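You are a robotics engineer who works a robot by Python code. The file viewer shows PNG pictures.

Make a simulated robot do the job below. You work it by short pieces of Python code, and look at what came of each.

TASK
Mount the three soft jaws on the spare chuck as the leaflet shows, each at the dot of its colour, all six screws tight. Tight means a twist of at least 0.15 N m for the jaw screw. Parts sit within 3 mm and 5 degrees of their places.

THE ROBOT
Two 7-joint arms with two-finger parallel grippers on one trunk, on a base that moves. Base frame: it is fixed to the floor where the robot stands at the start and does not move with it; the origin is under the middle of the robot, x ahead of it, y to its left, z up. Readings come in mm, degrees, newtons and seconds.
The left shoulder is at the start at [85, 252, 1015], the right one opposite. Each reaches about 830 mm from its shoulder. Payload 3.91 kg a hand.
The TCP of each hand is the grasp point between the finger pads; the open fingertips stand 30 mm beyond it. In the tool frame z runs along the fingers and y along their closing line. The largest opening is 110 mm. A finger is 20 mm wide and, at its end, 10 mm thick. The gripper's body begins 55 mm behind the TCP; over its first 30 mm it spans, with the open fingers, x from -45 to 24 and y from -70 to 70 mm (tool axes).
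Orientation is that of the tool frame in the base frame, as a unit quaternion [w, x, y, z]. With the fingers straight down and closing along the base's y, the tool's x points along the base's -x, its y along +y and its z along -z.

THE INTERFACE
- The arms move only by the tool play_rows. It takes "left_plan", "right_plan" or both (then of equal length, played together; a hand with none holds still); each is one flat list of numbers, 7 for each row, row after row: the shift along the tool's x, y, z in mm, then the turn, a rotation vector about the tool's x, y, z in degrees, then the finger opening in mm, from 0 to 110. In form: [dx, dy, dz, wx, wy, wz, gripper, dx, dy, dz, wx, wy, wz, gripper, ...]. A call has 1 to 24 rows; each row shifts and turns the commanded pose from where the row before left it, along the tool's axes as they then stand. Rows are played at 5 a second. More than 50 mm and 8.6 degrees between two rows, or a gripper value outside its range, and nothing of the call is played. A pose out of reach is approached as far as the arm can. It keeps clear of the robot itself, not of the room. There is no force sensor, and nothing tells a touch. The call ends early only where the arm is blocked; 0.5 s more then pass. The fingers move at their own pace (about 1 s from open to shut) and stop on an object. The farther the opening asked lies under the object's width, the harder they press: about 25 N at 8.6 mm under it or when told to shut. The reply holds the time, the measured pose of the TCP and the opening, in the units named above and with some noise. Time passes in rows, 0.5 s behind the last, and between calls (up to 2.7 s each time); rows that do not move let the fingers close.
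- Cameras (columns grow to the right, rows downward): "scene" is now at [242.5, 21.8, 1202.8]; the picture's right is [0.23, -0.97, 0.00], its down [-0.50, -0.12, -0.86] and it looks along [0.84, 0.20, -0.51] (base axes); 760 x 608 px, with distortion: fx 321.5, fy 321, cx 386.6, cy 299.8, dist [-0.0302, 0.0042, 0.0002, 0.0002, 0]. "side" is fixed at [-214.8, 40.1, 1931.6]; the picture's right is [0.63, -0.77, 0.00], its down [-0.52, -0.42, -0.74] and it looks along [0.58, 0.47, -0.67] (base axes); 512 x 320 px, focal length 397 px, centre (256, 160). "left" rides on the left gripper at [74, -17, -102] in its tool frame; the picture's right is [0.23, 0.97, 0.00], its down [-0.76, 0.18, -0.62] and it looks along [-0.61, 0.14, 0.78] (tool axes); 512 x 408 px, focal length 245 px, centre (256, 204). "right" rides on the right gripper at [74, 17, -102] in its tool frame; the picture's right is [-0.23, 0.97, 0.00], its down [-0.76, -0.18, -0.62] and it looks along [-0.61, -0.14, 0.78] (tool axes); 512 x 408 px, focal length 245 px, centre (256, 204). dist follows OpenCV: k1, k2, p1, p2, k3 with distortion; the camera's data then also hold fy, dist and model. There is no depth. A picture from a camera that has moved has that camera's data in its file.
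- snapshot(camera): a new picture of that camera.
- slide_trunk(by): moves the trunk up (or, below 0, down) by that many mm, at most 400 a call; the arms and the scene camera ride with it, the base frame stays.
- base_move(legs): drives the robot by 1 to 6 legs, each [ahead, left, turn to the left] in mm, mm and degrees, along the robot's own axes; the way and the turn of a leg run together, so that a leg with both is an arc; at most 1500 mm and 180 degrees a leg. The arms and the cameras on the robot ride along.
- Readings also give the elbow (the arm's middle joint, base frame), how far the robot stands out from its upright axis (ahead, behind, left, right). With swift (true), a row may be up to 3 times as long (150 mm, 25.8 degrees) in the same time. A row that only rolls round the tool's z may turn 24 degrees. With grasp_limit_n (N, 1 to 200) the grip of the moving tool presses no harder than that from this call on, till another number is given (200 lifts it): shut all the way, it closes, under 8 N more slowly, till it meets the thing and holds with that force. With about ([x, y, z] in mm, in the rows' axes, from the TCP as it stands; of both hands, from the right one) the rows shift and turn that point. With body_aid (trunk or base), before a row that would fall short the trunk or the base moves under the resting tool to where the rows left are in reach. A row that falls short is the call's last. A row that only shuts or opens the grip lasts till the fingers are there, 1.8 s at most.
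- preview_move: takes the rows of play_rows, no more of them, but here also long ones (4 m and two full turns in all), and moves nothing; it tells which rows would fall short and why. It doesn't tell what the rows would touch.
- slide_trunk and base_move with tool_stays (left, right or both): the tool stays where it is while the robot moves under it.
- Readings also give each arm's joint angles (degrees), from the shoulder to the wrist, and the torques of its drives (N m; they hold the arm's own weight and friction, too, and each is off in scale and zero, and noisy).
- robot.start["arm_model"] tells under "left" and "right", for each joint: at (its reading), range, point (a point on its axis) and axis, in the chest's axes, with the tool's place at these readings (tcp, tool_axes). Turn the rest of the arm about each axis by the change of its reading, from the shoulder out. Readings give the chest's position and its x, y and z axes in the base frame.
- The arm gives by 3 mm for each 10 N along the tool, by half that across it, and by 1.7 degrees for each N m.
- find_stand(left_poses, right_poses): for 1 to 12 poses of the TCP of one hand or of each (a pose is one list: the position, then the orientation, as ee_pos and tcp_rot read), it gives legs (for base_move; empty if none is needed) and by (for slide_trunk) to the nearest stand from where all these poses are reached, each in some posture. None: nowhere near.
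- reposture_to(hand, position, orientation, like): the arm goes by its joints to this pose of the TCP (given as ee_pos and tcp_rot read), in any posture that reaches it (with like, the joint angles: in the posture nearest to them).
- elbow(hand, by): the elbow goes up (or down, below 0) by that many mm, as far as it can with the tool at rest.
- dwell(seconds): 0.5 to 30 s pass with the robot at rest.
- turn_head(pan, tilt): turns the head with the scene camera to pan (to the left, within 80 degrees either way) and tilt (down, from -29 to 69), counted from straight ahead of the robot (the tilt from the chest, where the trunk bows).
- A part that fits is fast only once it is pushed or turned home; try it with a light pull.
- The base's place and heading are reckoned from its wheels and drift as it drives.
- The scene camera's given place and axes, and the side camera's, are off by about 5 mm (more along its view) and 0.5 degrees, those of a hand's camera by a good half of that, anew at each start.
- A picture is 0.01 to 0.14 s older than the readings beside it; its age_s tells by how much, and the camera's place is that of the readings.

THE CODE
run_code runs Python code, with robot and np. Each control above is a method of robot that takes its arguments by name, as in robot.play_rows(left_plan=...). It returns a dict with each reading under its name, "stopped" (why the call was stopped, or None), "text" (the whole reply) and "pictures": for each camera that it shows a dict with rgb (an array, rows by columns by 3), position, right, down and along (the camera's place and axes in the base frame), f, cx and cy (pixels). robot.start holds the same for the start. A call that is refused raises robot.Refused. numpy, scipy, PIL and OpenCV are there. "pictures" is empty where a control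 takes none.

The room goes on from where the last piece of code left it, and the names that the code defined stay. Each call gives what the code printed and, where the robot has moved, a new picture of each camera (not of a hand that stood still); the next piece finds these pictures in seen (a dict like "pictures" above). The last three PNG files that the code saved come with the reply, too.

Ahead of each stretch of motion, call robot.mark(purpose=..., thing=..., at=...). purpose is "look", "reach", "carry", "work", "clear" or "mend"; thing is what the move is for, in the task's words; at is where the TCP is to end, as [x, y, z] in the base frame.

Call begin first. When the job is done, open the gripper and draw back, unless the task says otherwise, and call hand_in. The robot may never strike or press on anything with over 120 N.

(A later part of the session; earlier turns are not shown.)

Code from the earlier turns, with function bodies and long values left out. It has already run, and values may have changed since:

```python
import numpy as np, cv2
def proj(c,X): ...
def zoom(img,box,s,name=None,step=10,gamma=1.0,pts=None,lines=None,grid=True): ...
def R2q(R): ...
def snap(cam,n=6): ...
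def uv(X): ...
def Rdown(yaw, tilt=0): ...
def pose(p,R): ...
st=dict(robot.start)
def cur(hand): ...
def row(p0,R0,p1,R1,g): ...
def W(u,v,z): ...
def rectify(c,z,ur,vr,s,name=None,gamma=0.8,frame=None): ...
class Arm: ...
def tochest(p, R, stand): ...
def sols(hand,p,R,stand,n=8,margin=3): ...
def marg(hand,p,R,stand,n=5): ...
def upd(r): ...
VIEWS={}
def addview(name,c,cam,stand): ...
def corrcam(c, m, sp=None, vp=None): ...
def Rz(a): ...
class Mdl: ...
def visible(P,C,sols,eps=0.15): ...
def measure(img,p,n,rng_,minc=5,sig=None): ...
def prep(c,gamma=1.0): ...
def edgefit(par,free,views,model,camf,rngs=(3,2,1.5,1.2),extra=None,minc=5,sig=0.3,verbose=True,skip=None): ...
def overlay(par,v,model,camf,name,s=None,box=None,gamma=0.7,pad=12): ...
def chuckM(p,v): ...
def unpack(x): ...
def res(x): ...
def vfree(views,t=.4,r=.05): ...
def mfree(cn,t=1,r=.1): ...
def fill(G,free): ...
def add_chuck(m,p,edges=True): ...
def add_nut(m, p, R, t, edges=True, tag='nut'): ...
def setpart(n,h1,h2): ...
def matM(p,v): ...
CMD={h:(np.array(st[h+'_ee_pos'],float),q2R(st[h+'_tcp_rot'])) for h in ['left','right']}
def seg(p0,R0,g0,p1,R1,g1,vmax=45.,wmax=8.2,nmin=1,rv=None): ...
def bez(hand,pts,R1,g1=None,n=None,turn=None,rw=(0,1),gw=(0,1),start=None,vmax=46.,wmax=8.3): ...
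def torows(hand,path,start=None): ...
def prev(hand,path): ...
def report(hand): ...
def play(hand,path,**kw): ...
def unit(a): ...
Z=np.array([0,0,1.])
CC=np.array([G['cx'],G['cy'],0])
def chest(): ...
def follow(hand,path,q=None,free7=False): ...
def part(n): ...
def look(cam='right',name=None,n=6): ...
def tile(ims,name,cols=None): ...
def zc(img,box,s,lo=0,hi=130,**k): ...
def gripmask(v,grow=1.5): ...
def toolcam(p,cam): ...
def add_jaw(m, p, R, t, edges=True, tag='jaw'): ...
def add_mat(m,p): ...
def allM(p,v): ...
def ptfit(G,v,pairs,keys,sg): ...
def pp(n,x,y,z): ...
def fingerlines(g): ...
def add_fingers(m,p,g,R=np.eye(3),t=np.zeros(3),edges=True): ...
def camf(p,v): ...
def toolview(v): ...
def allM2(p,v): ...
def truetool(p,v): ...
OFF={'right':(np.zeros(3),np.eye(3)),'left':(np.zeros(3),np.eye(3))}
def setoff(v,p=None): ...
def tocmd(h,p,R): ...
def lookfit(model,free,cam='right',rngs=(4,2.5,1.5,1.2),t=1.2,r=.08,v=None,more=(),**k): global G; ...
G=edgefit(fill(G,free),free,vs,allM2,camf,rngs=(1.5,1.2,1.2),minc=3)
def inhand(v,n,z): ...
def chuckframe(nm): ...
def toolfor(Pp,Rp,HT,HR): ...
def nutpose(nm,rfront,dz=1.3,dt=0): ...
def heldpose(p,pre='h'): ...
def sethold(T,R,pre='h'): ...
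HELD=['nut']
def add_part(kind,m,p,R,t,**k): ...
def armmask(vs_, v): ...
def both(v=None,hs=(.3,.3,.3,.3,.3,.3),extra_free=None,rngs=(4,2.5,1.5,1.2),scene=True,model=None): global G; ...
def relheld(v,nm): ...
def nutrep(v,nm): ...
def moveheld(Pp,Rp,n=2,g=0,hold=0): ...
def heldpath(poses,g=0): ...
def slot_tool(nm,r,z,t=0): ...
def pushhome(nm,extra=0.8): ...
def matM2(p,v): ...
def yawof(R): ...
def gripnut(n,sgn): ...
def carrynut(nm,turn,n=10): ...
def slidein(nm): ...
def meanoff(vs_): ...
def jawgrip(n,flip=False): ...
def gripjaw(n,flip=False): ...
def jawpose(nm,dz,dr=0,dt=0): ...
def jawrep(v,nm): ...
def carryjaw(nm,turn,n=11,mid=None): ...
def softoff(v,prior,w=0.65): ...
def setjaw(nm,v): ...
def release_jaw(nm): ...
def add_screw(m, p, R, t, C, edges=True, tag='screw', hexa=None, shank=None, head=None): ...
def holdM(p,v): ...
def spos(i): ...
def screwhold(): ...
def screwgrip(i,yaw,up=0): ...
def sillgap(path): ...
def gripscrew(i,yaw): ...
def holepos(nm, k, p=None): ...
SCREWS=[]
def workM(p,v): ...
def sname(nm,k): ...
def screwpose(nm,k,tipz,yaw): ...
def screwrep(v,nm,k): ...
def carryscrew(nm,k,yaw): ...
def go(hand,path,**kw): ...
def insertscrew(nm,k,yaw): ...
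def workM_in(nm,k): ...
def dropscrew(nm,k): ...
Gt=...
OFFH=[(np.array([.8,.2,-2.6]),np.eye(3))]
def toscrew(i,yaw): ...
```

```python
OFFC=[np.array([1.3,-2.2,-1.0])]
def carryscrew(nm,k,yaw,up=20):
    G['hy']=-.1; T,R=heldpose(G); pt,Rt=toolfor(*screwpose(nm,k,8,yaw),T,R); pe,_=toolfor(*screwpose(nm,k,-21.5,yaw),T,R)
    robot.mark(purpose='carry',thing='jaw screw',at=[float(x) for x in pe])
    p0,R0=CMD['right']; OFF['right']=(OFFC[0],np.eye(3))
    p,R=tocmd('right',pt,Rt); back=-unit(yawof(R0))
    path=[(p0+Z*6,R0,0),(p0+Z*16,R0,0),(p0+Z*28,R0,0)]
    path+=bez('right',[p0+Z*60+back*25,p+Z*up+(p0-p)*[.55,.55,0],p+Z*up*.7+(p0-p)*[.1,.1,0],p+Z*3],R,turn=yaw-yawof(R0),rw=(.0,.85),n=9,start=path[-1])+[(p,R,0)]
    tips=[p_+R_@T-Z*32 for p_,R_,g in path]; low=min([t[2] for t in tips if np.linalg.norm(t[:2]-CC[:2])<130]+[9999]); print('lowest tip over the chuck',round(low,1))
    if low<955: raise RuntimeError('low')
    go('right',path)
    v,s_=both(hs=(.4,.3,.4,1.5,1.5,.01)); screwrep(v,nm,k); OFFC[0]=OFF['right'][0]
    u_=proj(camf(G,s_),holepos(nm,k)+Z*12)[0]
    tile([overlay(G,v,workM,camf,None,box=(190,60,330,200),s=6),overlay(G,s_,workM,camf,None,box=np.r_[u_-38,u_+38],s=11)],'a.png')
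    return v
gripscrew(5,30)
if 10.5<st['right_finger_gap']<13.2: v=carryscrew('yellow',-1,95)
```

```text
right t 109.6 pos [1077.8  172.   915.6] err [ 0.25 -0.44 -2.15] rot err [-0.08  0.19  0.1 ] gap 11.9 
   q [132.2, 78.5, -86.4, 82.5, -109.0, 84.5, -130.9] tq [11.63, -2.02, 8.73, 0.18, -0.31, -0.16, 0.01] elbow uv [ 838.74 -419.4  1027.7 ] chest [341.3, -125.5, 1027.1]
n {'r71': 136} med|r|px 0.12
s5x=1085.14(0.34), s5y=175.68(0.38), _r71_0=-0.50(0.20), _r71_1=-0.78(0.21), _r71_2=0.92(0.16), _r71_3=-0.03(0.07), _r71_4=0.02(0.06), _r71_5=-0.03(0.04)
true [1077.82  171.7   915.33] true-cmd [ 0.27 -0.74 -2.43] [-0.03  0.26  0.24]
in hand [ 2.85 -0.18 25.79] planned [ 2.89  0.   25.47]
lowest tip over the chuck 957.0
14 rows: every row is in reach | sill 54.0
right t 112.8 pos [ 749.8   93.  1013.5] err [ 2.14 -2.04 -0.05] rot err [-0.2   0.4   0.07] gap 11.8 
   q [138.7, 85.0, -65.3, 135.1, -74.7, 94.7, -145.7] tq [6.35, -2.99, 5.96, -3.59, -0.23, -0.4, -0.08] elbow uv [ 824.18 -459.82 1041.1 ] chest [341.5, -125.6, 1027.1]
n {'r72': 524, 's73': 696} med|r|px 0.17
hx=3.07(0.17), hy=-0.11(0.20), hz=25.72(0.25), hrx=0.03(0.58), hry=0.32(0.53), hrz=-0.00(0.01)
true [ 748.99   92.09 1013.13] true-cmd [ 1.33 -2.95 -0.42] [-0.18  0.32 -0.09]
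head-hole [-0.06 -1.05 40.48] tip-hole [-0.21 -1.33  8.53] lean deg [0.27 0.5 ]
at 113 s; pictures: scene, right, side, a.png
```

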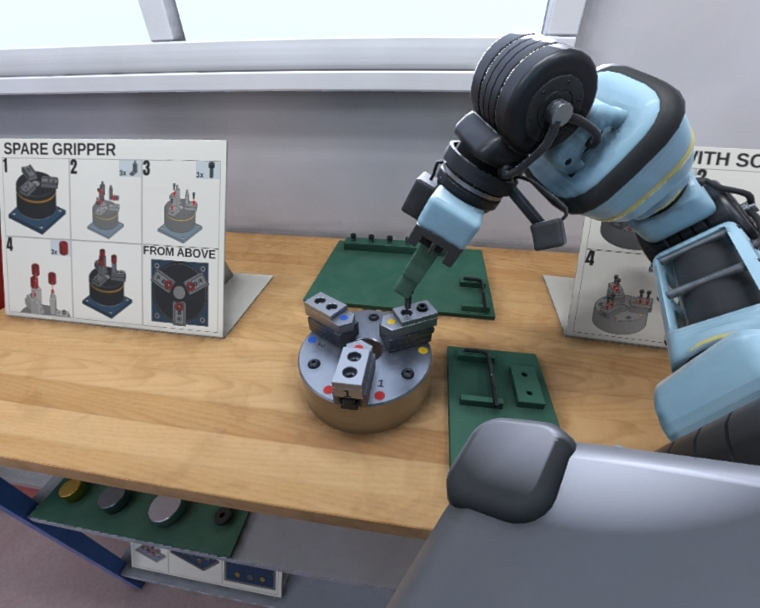

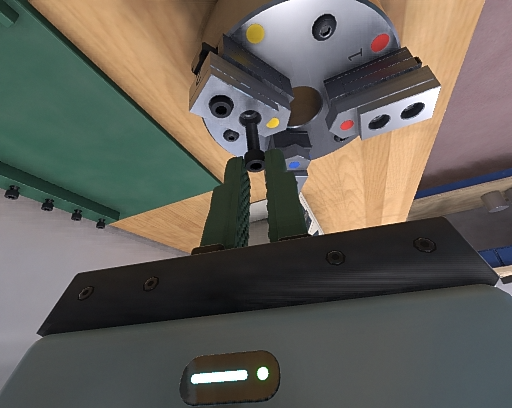

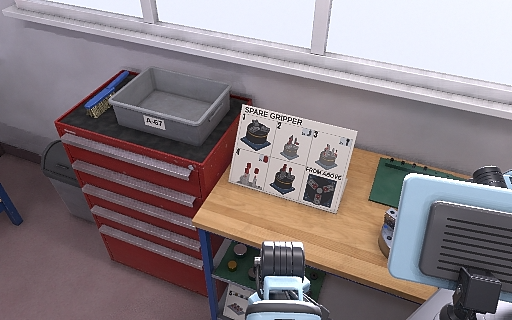

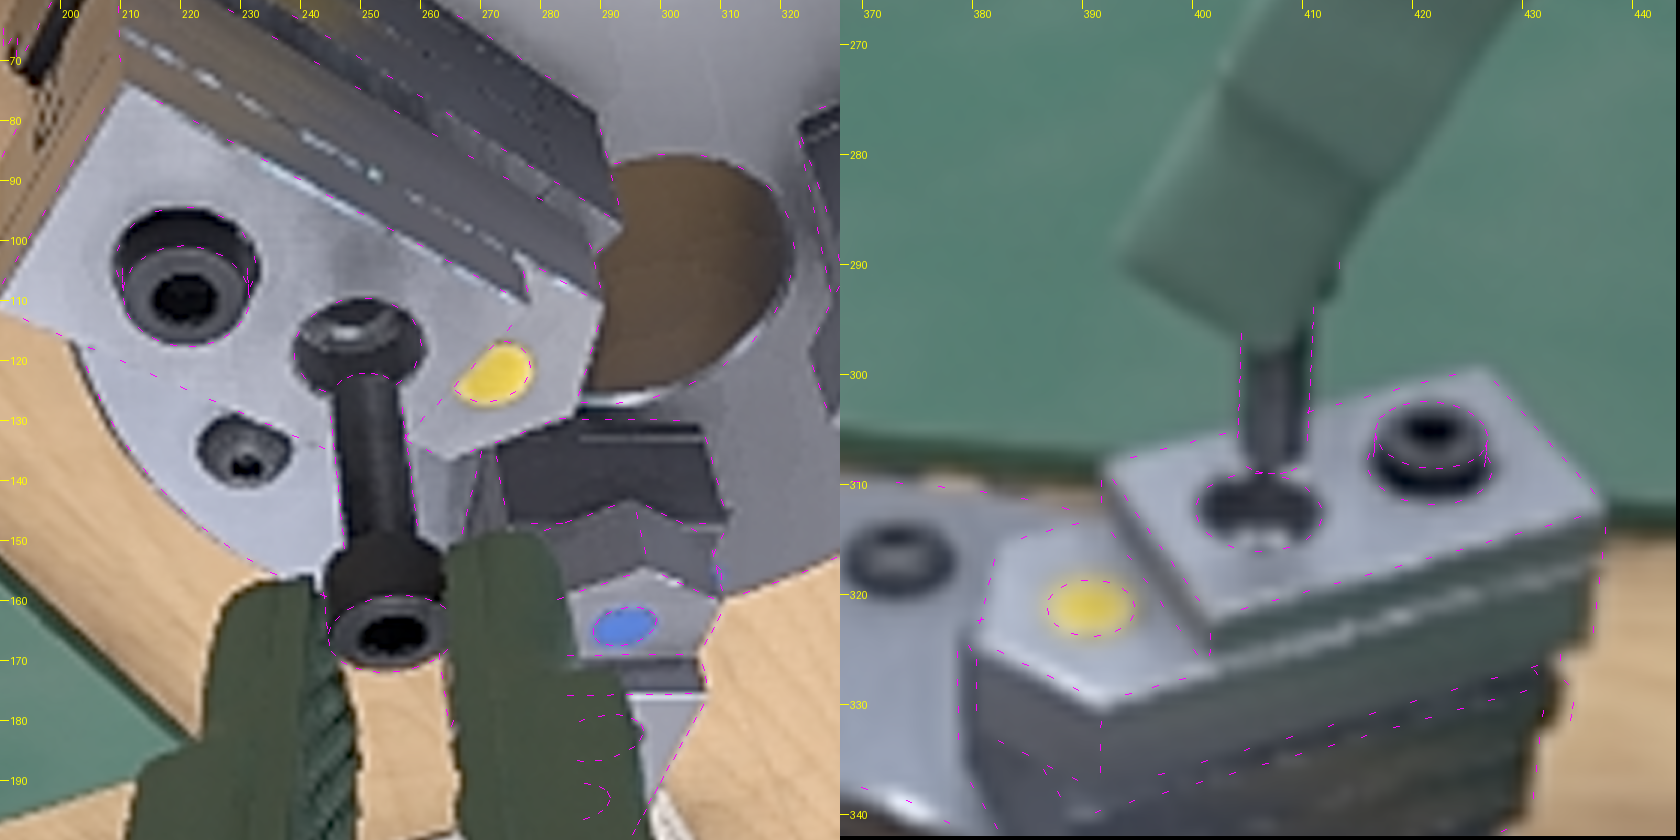

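```python
def feedscrew(nm,k,yaw):
    T,R=heldpose(G); robot.mark(purpose='work',thing='jaw screw into the %s jaw'%nm,at=[float(x) for x in toolfor(*screwpose(nm,k,-21.5,yaw),T,R)[0]])
    go('right',heldpath([screwpose(nm,k,z_,yaw) for z_ in (4,-1,-5,-7.5,-9.5,-11.5)]))
    v,s_=both(hs=(.2,.1,.3,.3,1,.01),rngs=(3,2,1.5,1.2),scene=False); screwrep(v,nm,k)
    pt,Rt=truetool(G,v); hz=(pt+Rt@heldpose(G)[0]-holepos(nm,k))[2]
    overlay(G,v,workM,camf,'a.png',box=(190,90,330,220),s=6)
    if hz>22: raise RuntimeError('not in')
    go('right',heldpath([screwpose(nm,k,z_,yaw) for z_ in (-15.5,-19.5,-21.5)]))
feedscrew('yellow',-1,95)
v=dropscrew('yellow',-1)
```

```text
6 rows: every row is in reach | sill 315.0
right t 114.3 pos [747.9  94.8 992.5] err [ 0.28 -1.08 -0.95] rot err [-0.02  0.27  0.37] gap 11.8 
   q [135.9, 87.2, -66.6, 137.6, -77.6, 90.9, -146.7] tq [5.58, -2.46, 6.14, -3.2, -0.26, -0.36, -0.05] elbow uv [ 819.5  -469.59 1037.1 ] chest [341.3, -125.5, 1027.1]
n {'r74': 485} med|r|px 0.22
hx=3.11(0.15), hy=-0.10(0.08), hz=25.79(0.25), hrx=0.02(0.28), hry=0.64(0.84), hrz=0.00(0.01)
true [748.41  93.53 991.71] true-cmd [ 0.79 -2.35 -1.74] [-0.06  0.37  0.32]
head-hole [-0.63  0.64 19.06] tip-hole [ -0.65   0.54 -12.88] lean deg [0.04 0.19]
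3 rows: every row is in reach | sill 316.0
right t 115.2 pos [749.2  93.8 984.1] err [ 1.03 -1.35 -0.71] rot err [-0.05  0.43  0.31] gap 11.8 
   q [134.9, 88.2, -67.2, 138.5, -78.7, 89.7, -146.5] tq [5.66, -1.72, 6.08, -3.38, -0.2, -0.38, -0.05] elbow uv [ 818.39 -475.42 1034.5 ] chest [341.3, -125.5, 1027.1]
right t 116.6 pos [ 749.5   93.8 1002.5] err [ 1.33 -1.35 -0.31] rot err [-0.02 -0.06  0.29] gap 23.9 
   q [136.4, 86.5, -65.0, 137.0, -76.9, 92.6, -146.0] tq [5.64, -2.63, 6.14, -2.92, -0.33, -0.38, 0.01] elbow uv [ 824.19 -464.   1037.9 ] chest [341.3, -125.5, 1027.1]
n {'r75': 540, 's76': 680} med|r|px 0.18
wyi_x=0.16(0.14), wyi_y=0.10(0.19), wyi_z=4.48(0.21), jy_r=67.54(0.07), jy_t=-0.14(0.08), jy_a=0.49(0.15)
true [ 749.43   92.22 1001.24] true-cmd [ 1.25 -2.92 -1.56] [-0.07 -0.02  0.21]
at 117 s; pictures: scene, right, side, a.png, b.png
```

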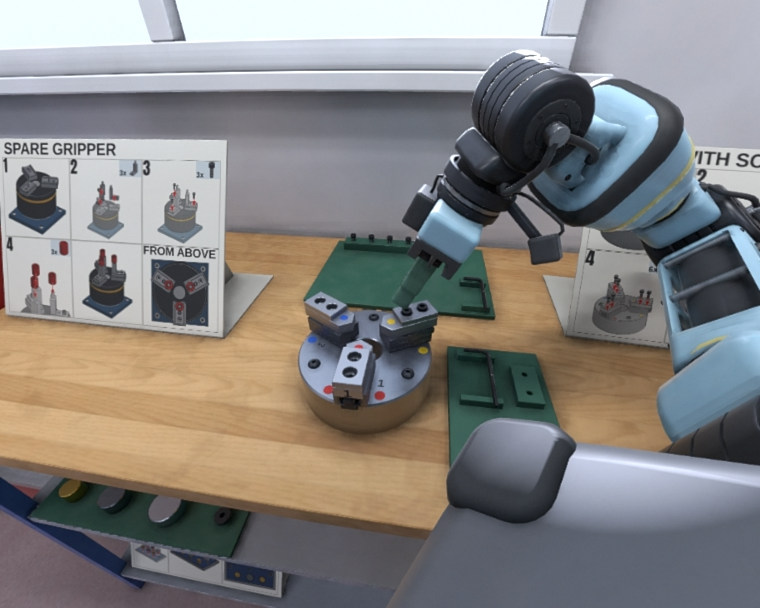

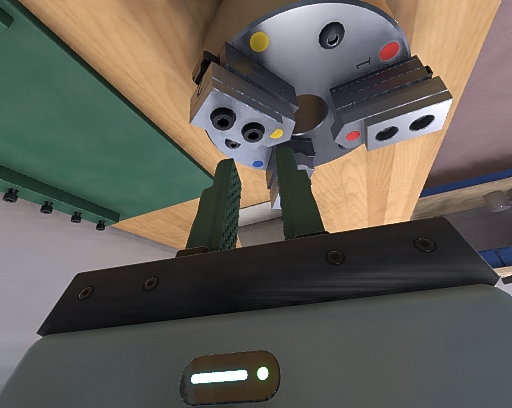

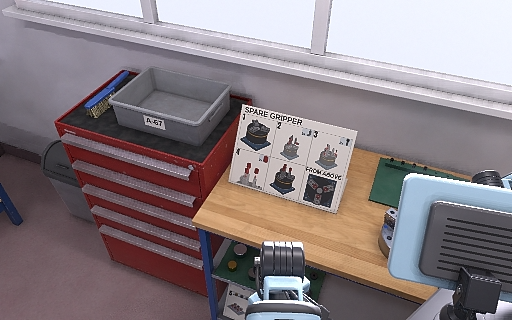

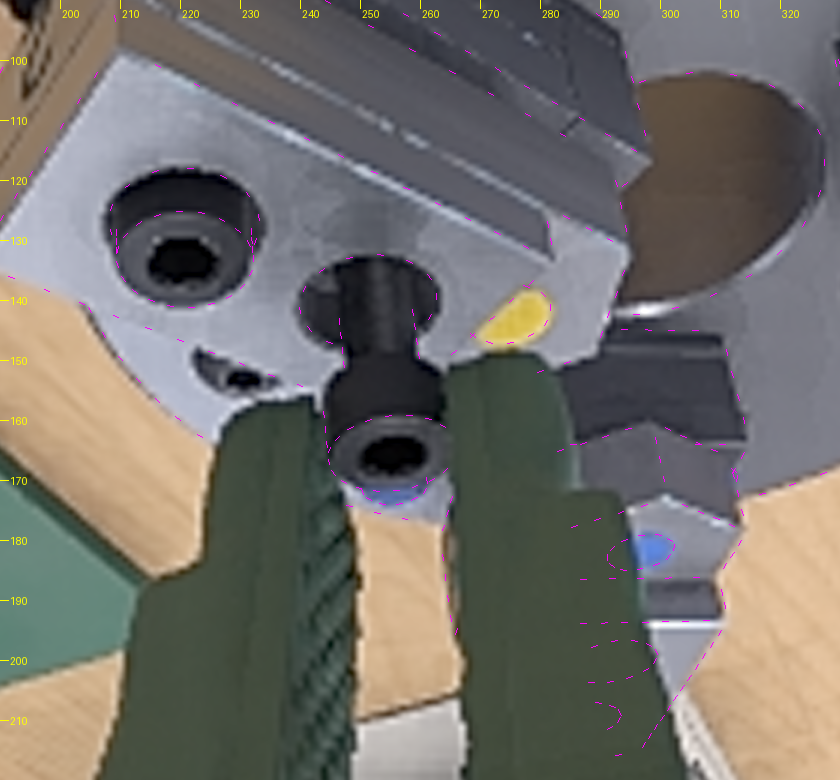

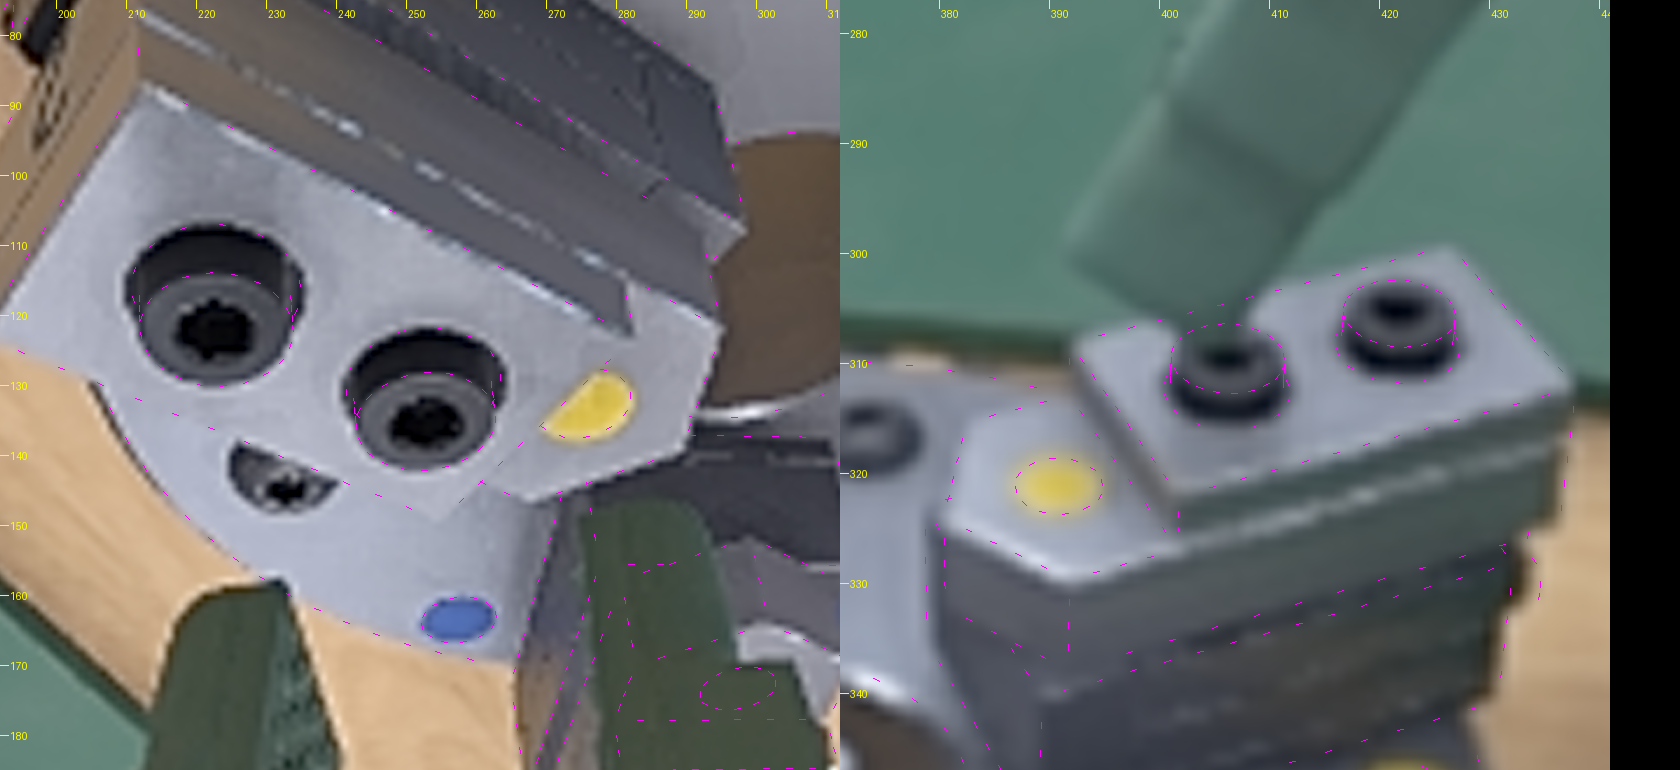

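```python
toscrew(4,35)
```

```text
10 rows: every row is in reach | sill 58.0
right t 119.1 pos [1068.1  210.1  932. ] err [ 1.07 -2.52 -1.75] rot err [-0.01  0.16  0.29] gap 23.9 
   q [126.0, 72.0, -75.5, 76.7, -110.5, 87.0, -137.3] tq [13.02, -0.49, 8.3, 0.74, -0.38, -0.36, -0.03] elbow uv [ 848.04 -378.76 1023.8 ] chest [341.3, -125.6, 1027.1]
n {'r77': 160} med|r|px 0.18
s4x=1074.37(0.15), s4y=216.51(0.14), _r77_0=0.43(0.23), _r77_1=-1.26(0.22), _r77_2=1.17(0.15), _r77_3=-0.03(0.07), _r77_4=0.00(0.06), _r77_5=-0.01(0.03)
true [1067.79  211.3   931.41] true-cmd [ 0.75 -1.33 -2.34] [-0.07  0.2   0.33]
at 119 s; pictures: scene, right, side, a.png
```

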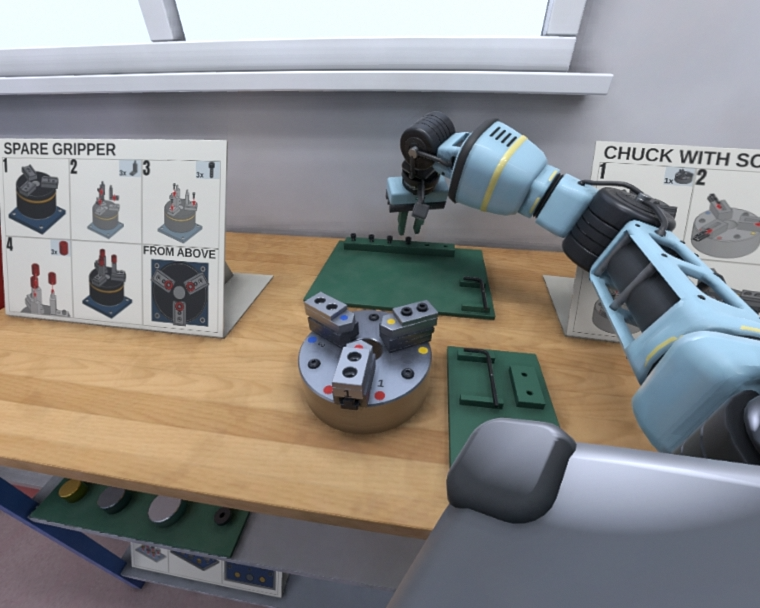

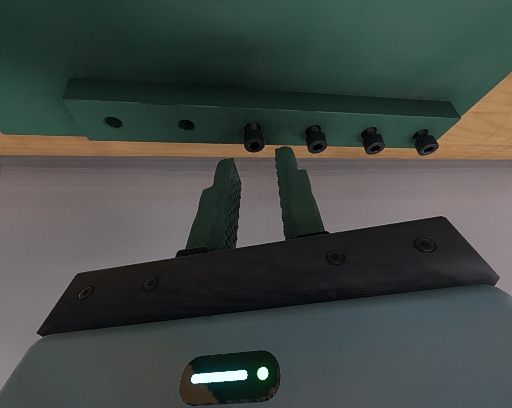

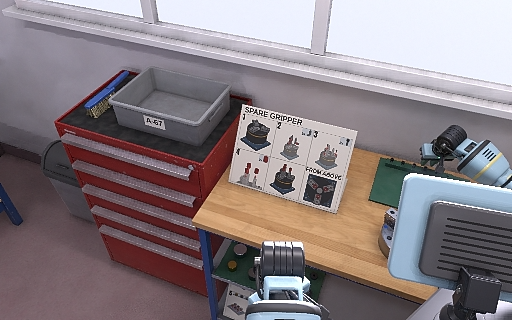

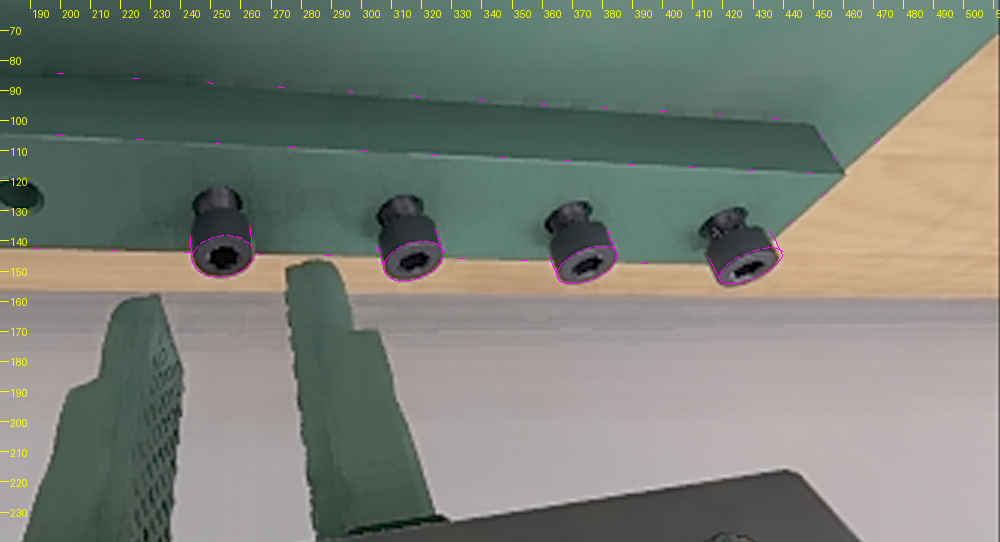

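```python
G['s1x'],G['s1y']=1041.3,338.8
gripscrew(4,35)
OFFC[0]=np.array([.3,-2.4,-1.])
if 10.5<st['right_finger_gap']<13.2: v=carryscrew('red',-1,42,up=26)
```

```text
right t 120.4 pos [1065.3  211.8  915.8] err [-1.64 -1.36 -1.6 ] rot err [-0.31  0.32  0.1 ] gap 12.1 
   q [124.1, 72.3, -76.0, 77.4, -110.7, 85.1, -135.8] tq [14.05, -0.01, 8.55, 0.47, -0.25, -0.31, -0.01] elbow uv [ 847.11 -383.28 1019.6 ] chest [341.3, -125.5, 1027.1]
n {'r78': 131} med|r|px 0.14
s4x=1074.49(0.31), s4y=216.68(0.34), _r78_0=-0.23(0.21), _r78_1=-1.38(0.21), _r78_2=1.35(0.14), _r78_3=-0.02(0.07), _r78_4=0.02(0.06), _r78_5=-0.04(0.03)
true [1067.21  212.66  914.73] true-cmd [ 0.27 -0.5  -2.67] [-0.19  0.4   0.13]
in hand [ 2.54 -0.86 25.24] planned [ 2.89  0.   25.47]
lowest tip over the chuck 957.2
16 rows: every row is in reach | sill 52.0
right t 124.1 pos [ 649.8  120.  1013.8] err [ 1.1  -2.54  0.59] rot err [0.03 0.3  0.1 ] gap 12.1 
   q [148.6, 51.1, -76.4, 136.6, -78.0, 112.7, -62.2] tq [10.09, -2.38, 6.32, -4.19, -0.43, 0.13, 0.01] elbow uv [ 830.53 -277.85 1116.2 ] chest [343.6, -125.2, 1027.4]
n {'r79': 564, 's80': 82} med|r|px 0.16
hx=2.45(0.21), hy=-0.22(0.21), hz=25.19(0.35), hrx=1.44(0.60), hry=-0.37(0.56), hrz=-0.00(0.01)
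true [ 648.92  120.19 1013.2 ] true-cmd [ 0.22 -2.35 -0.01] [-0.02  0.34  0.11]
head-hole [-0.11  0.01 40.98] tip-hole [ 0.34 -0.41  9.04] lean deg [-0.81  0.74]
at 124 s; pictures: scene, right, side, a.png
```

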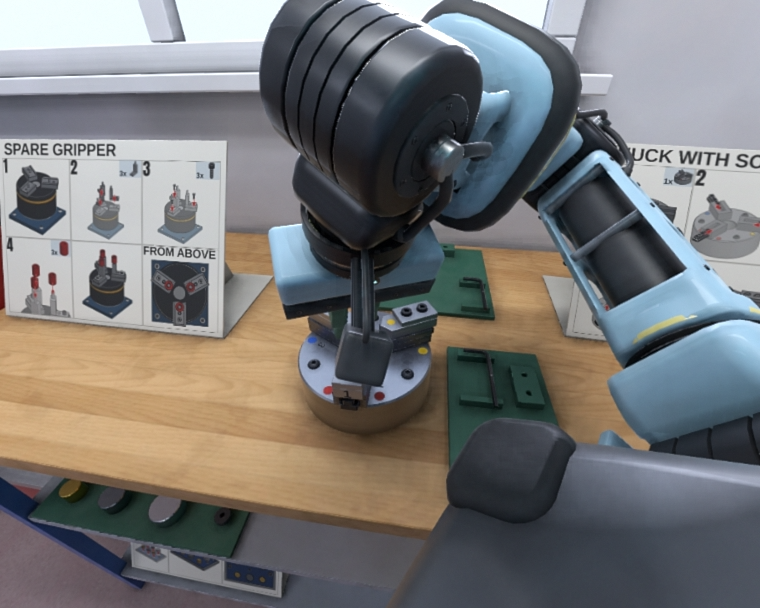

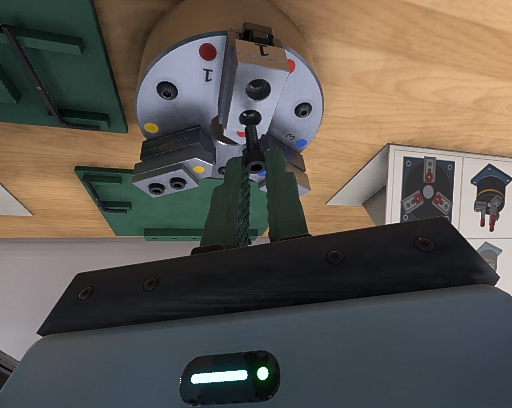

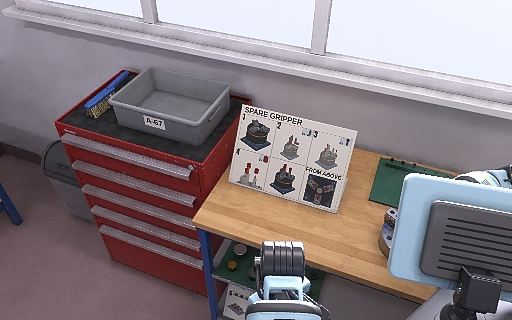

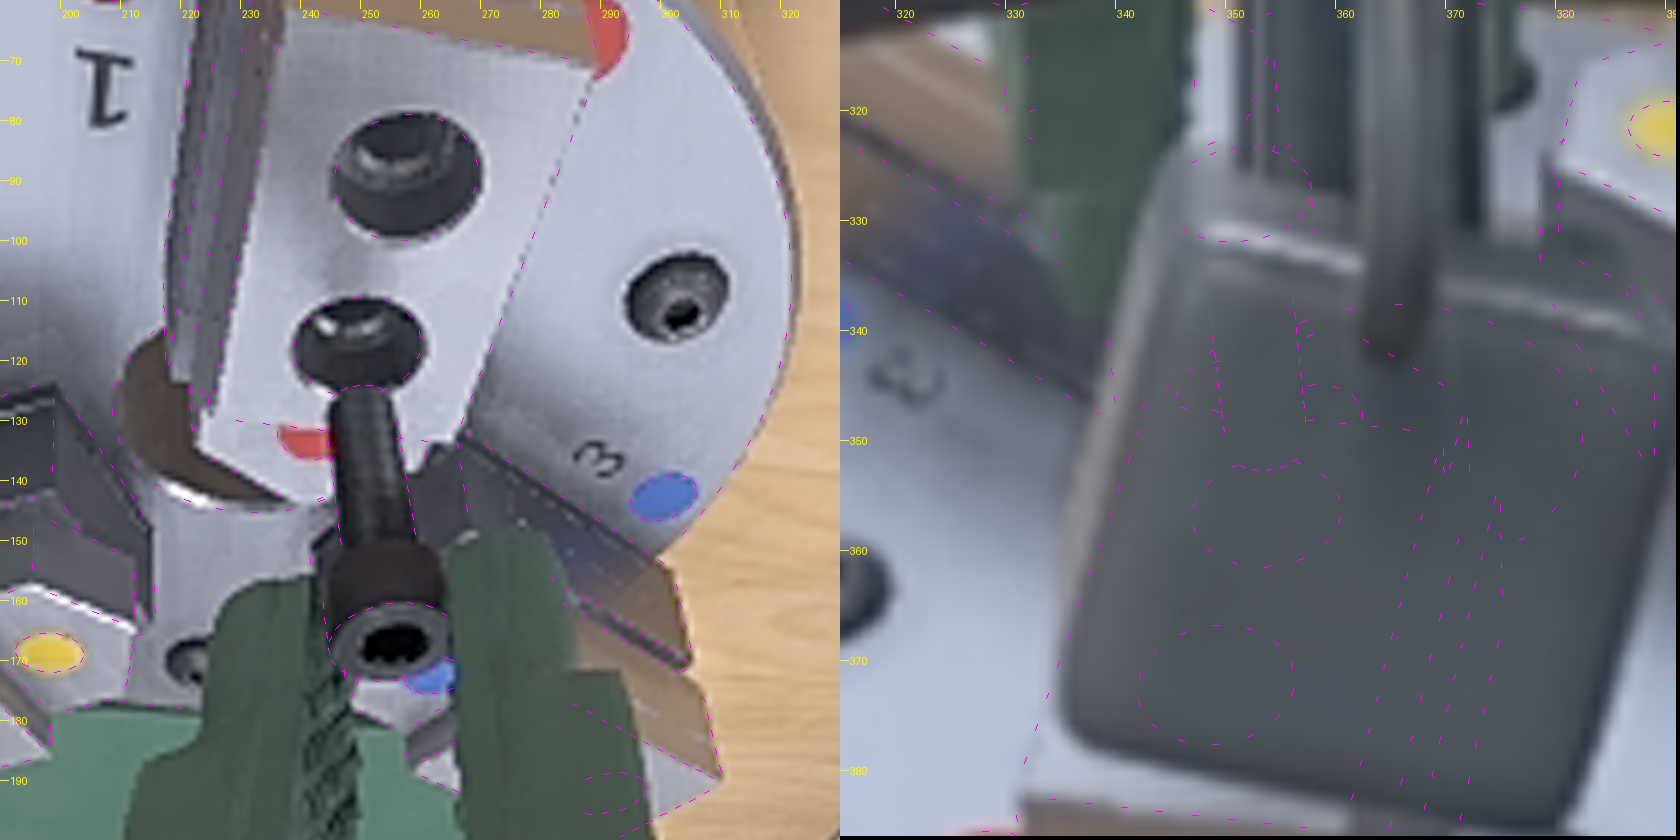

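```python
feedscrew('red',-1,42)
v=dropscrew('red',-1)
```

```text
6 rows: every row is in reach | sill 457.0
right t 125.6 pos [650.4 119.8 993. ] err [ 1.2  -2.37  0.3 ] rot err [0.02 0.34 0.  ] gap 12.1 
   q [149.5, 53.0, -80.4, 139.3, -80.3, 108.5, -62.0] tq [10.41, -2.09, 6.31, -3.82, -0.42, 0.16, 0.04] elbow uv [ 833.5  -291.36 1114.2 ] chest [343.4, -124.4, 1026.2]
n {'r81': 497} med|r|px 0.19
hx=2.49(0.16), hy=-0.21(0.09), hz=25.24(0.25), hrx=1.41(0.28), hry=-0.13(0.89), hrz=-0.00(0.01)
true [649.45 119.98 992.21] true-cmd [ 0.24 -2.19 -0.49] [-0.08  0.43  0.11]
head-hole [-0.03  0.13 19.89] tip-hole [ -0.19   0.01 -12.06] lean deg [0.29 0.22]
3 rows: every row is in reach | sill 458.0
right t 126.5 pos [650.5 120.3 982.9] err [ 1.39 -1.65 -0.31] rot err [0.01 0.09 0.  ] gap 12.1 
   q [149.3, 53.1, -82.4, 140.5, -82.0, 107.4, -61.1] tq [10.84, -2.03, 6.44, -3.63, -0.4, 0.13, 0.0] elbow uv [ 834.77 -285.69 1111.7 ] chest [341.9, -125.1, 1026.8]
right t 128.2 pos [ 648.9  120.6 1000.7] err [-0.21 -1.35 -0.51] rot err [0.01 0.09 0.  ] gap 24.0 
   q [150.9, 52.6, -80.6, 138.6, -79.4, 108.9, -62.3] tq [10.53, -3.13, 5.78, -3.83, -0.37, 0.17, -0.07] elbow uv [ 830.39 -289.19 1120.  ] chest [341.8, -125.2, 1026.8]
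n {'r82': 577, 's83': 46} med|r|px 0.17
wri_x=0.02(0.26), wri_y=0.03(0.21), wri_z=4.24(0.32), jr_r=66.03(0.11), jr_t=0.20(0.09), jr_a=0.24(0.16)
true [ 649.15  119.9  1000.47] true-cmd [ 0.04 -2.05 -0.74] [-0.08  0.18  0.06]
at 128 s; pictures: scene, right, side, a.png, b.png
```

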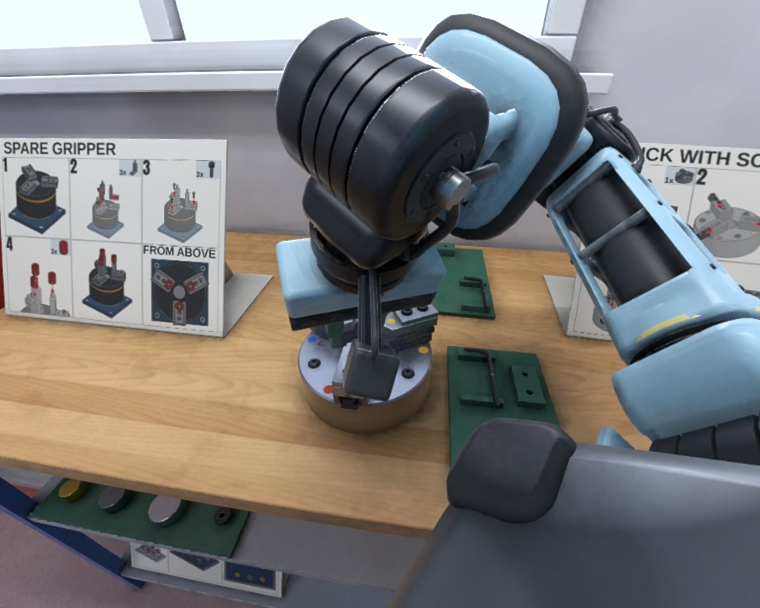

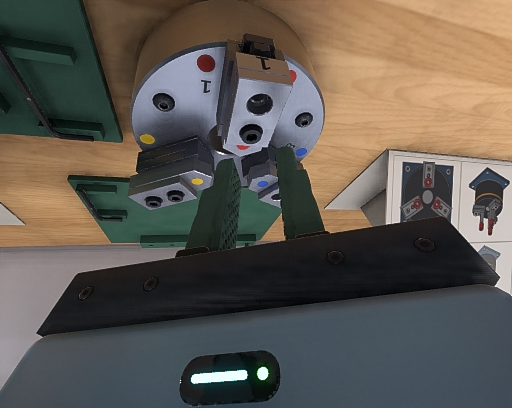

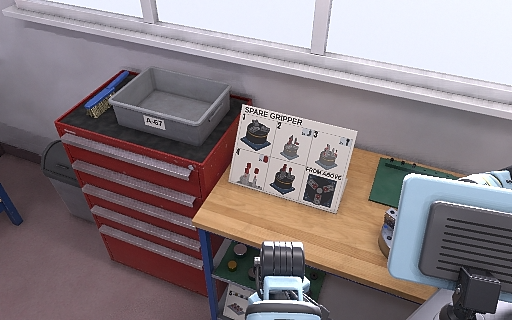

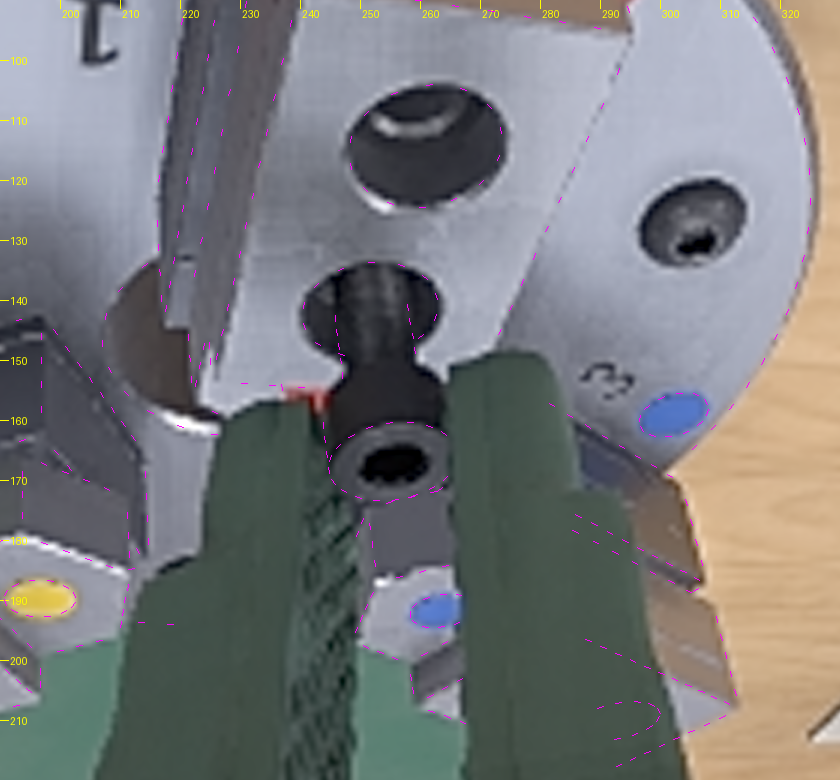

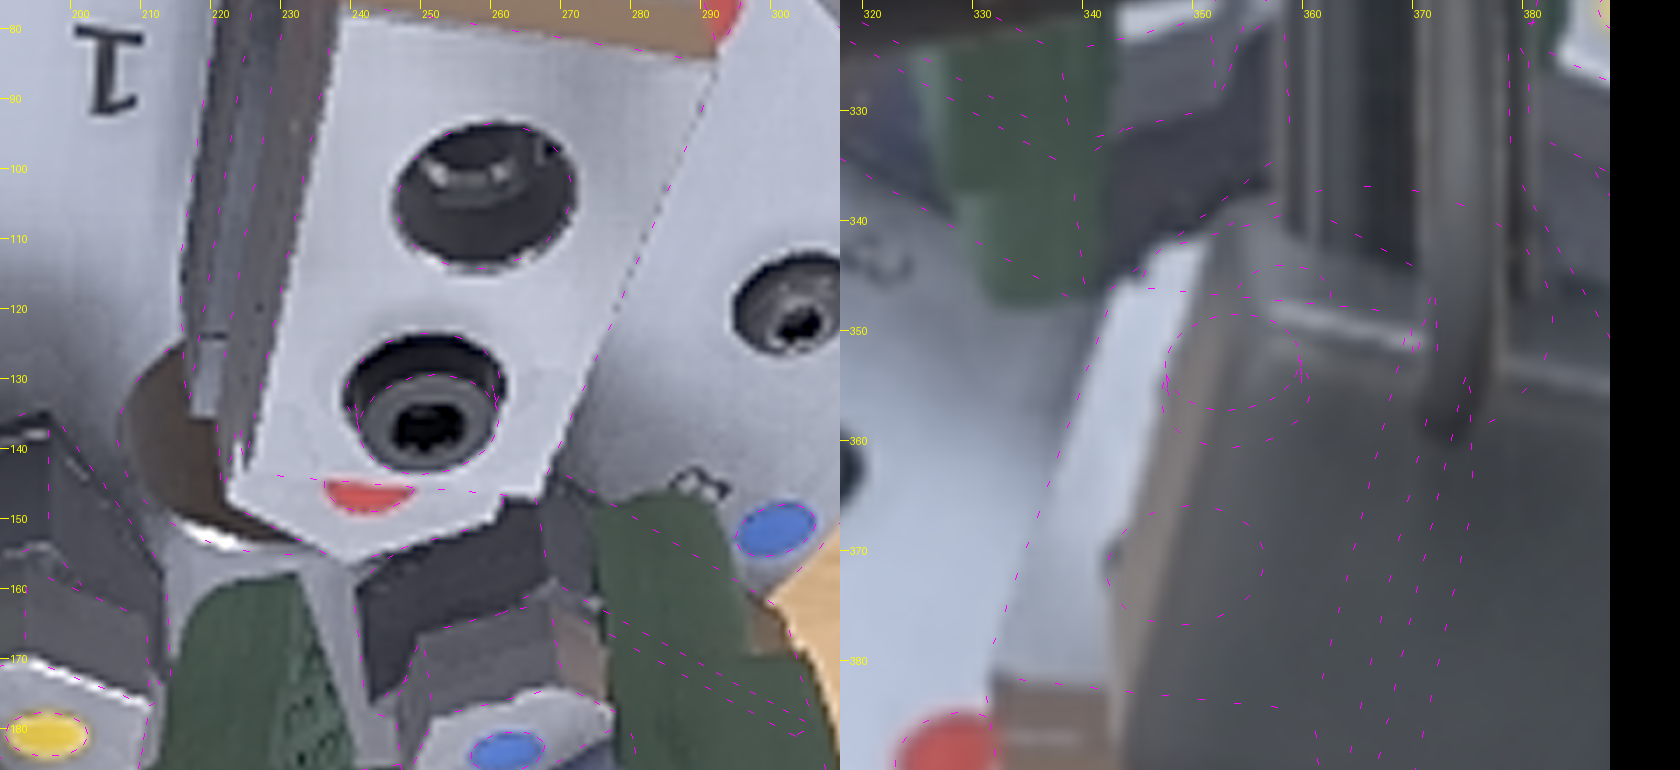

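```python
import inspect
toscrew(3,38)
```

```text
12 rows: every row is in reach | sill 56.0
right t 131.3 pos [1055.9  251.3  931.7] err [-0.36 -2.37 -1.7 ] rot err [-0.01  0.19  0.05] gap 24.0 
   q [136.5, 66.0, -90.6, 70.5, -105.3, 82.2, -138.4] tq [14.94, -3.81, 8.23, -0.42, -0.38, -0.12, 0.01] elbow uv [ 847.49 -345.94 1045.  ] chest [342.4, -123.0, 1024.8]
n {'r84': 124} med|r|px 0.16
s3x=1063.40(0.16), s3y=257.21(0.17), _r84_0=-0.22(0.26), _r84_1=-1.10(0.24), _r84_2=0.36(0.40), _r84_3=-0.02(0.07), _r84_4=0.04(0.07), _r84_5=-0.06(0.04)
true [1056.66  251.48  930.75] true-cmd [ 0.41 -2.2  -2.65] [-0.08  0.27  0.12]
at 131 s; pictures: scene, right, side, a.png
```

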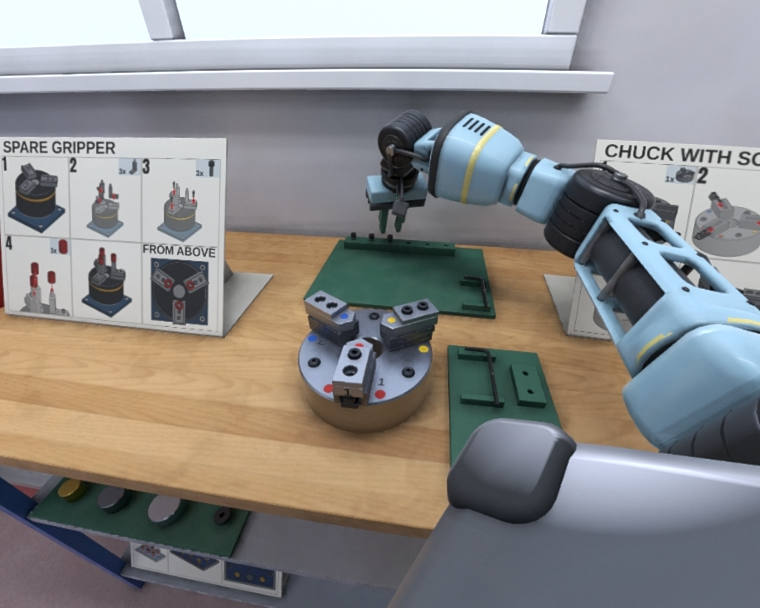

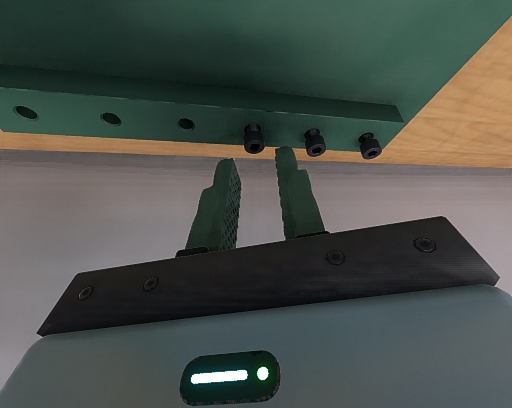

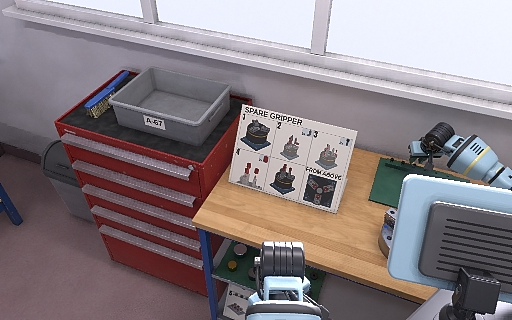

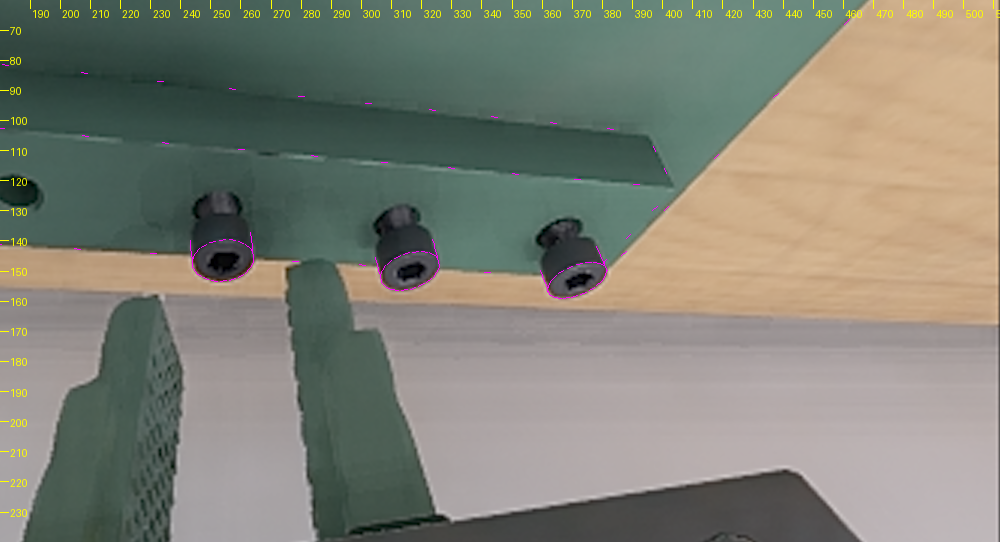

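```python
gripscrew(3,38)
```

```text
right t 132.6 pos [1056.9  252.8  916.8] err [ 0.32 -1.59 -0.91] rot err [-0.08  0.1   0.12] gap 11.9 
   q [134.8, 66.4, -90.9, 71.3, -105.9, 80.4, -137.4] tq [14.73, -3.07, 8.29, -0.58, -0.1, -0.11, -0.14] elbow uv [ 850.31 -348.03 1040.5 ] chest [342.4, -122.9, 1024.8]
n {'r85': 103} med|r|px 0.16
s3x=1063.42(0.31), s3y=257.24(0.33), _r85_0=-0.15(0.26), _r85_1=-1.76(0.23), _r85_2=1.13(0.43), _r85_3=-0.04(0.07), _r85_4=0.01(0.07), _r85_5=-0.01(0.04)
true [1056.27  253.23  915.94] true-cmd [-0.31 -1.16 -1.76] [-0.12  0.07  0.12]
in hand [ 3.36 -1.18 26.25] planned [ 2.89  0.   25.47]
at 133 s; pictures: scene, right, side, a.png
```

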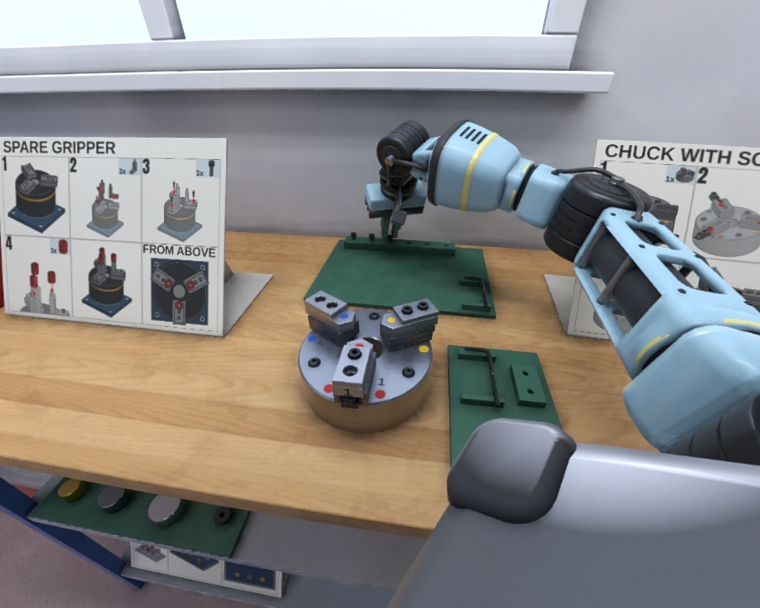

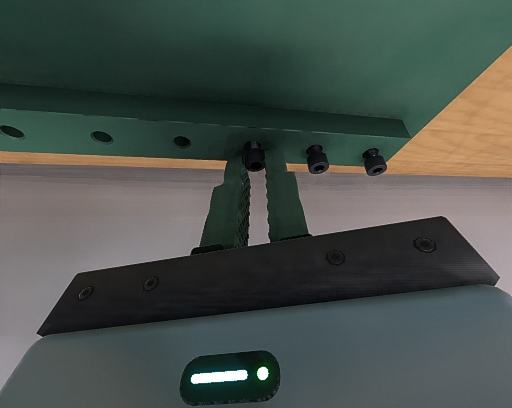

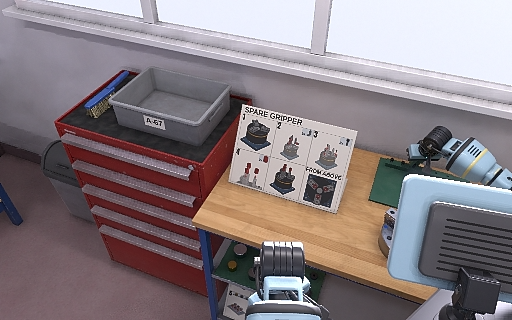

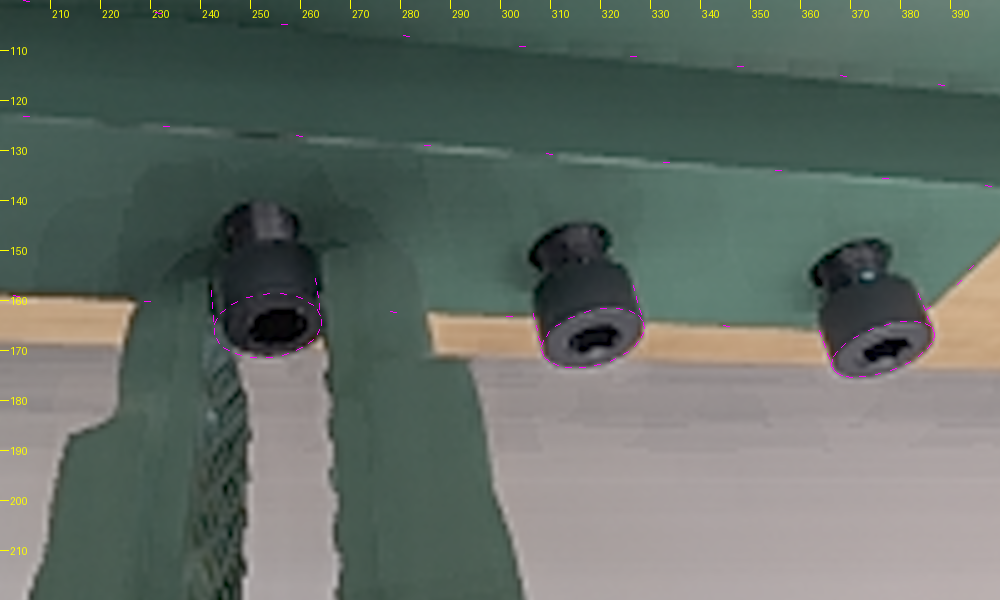

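```python
v=carryscrew('red',1,38,26)
```

```text
lowest tip over the chuck 956.3
17 rows: every row is in reach | sill 50.0
right t 136.4 pos [ 627.5  115.  1013.1] err [ 0.19 -2.08 -0.34] rot err [-0.03  0.13  0.11] gap 11.9 
   q [153.6, 46.4, -80.6, 136.6, -74.4, 111.3, -53.7] tq [10.44, -2.36, 6.07, -4.93, -0.39, 0.18, -0.02] elbow uv [ 816.17 -259.9  1138.  ] chest [341.8, -123.9, 1026.0]
n {'r86': 534, 's87': 73} med|r|px 0.18
hx=3.35(0.21), hy=-0.27(0.21), hz=26.24(0.35), hrx=1.79(0.61), hry=-0.18(0.63), hrz=-0.00(0.01)
true [ 627.03  115.17 1012.19] true-cmd [-0.28 -1.91 -1.25] [-0.04  0.23  0.11]
head-hole [-0.49  0.3  38.69] tip-hole [ 0.02 -0.37  6.76] lean deg [-0.9   1.21]
at 136 s; pictures: scene, right, side, a.png
```

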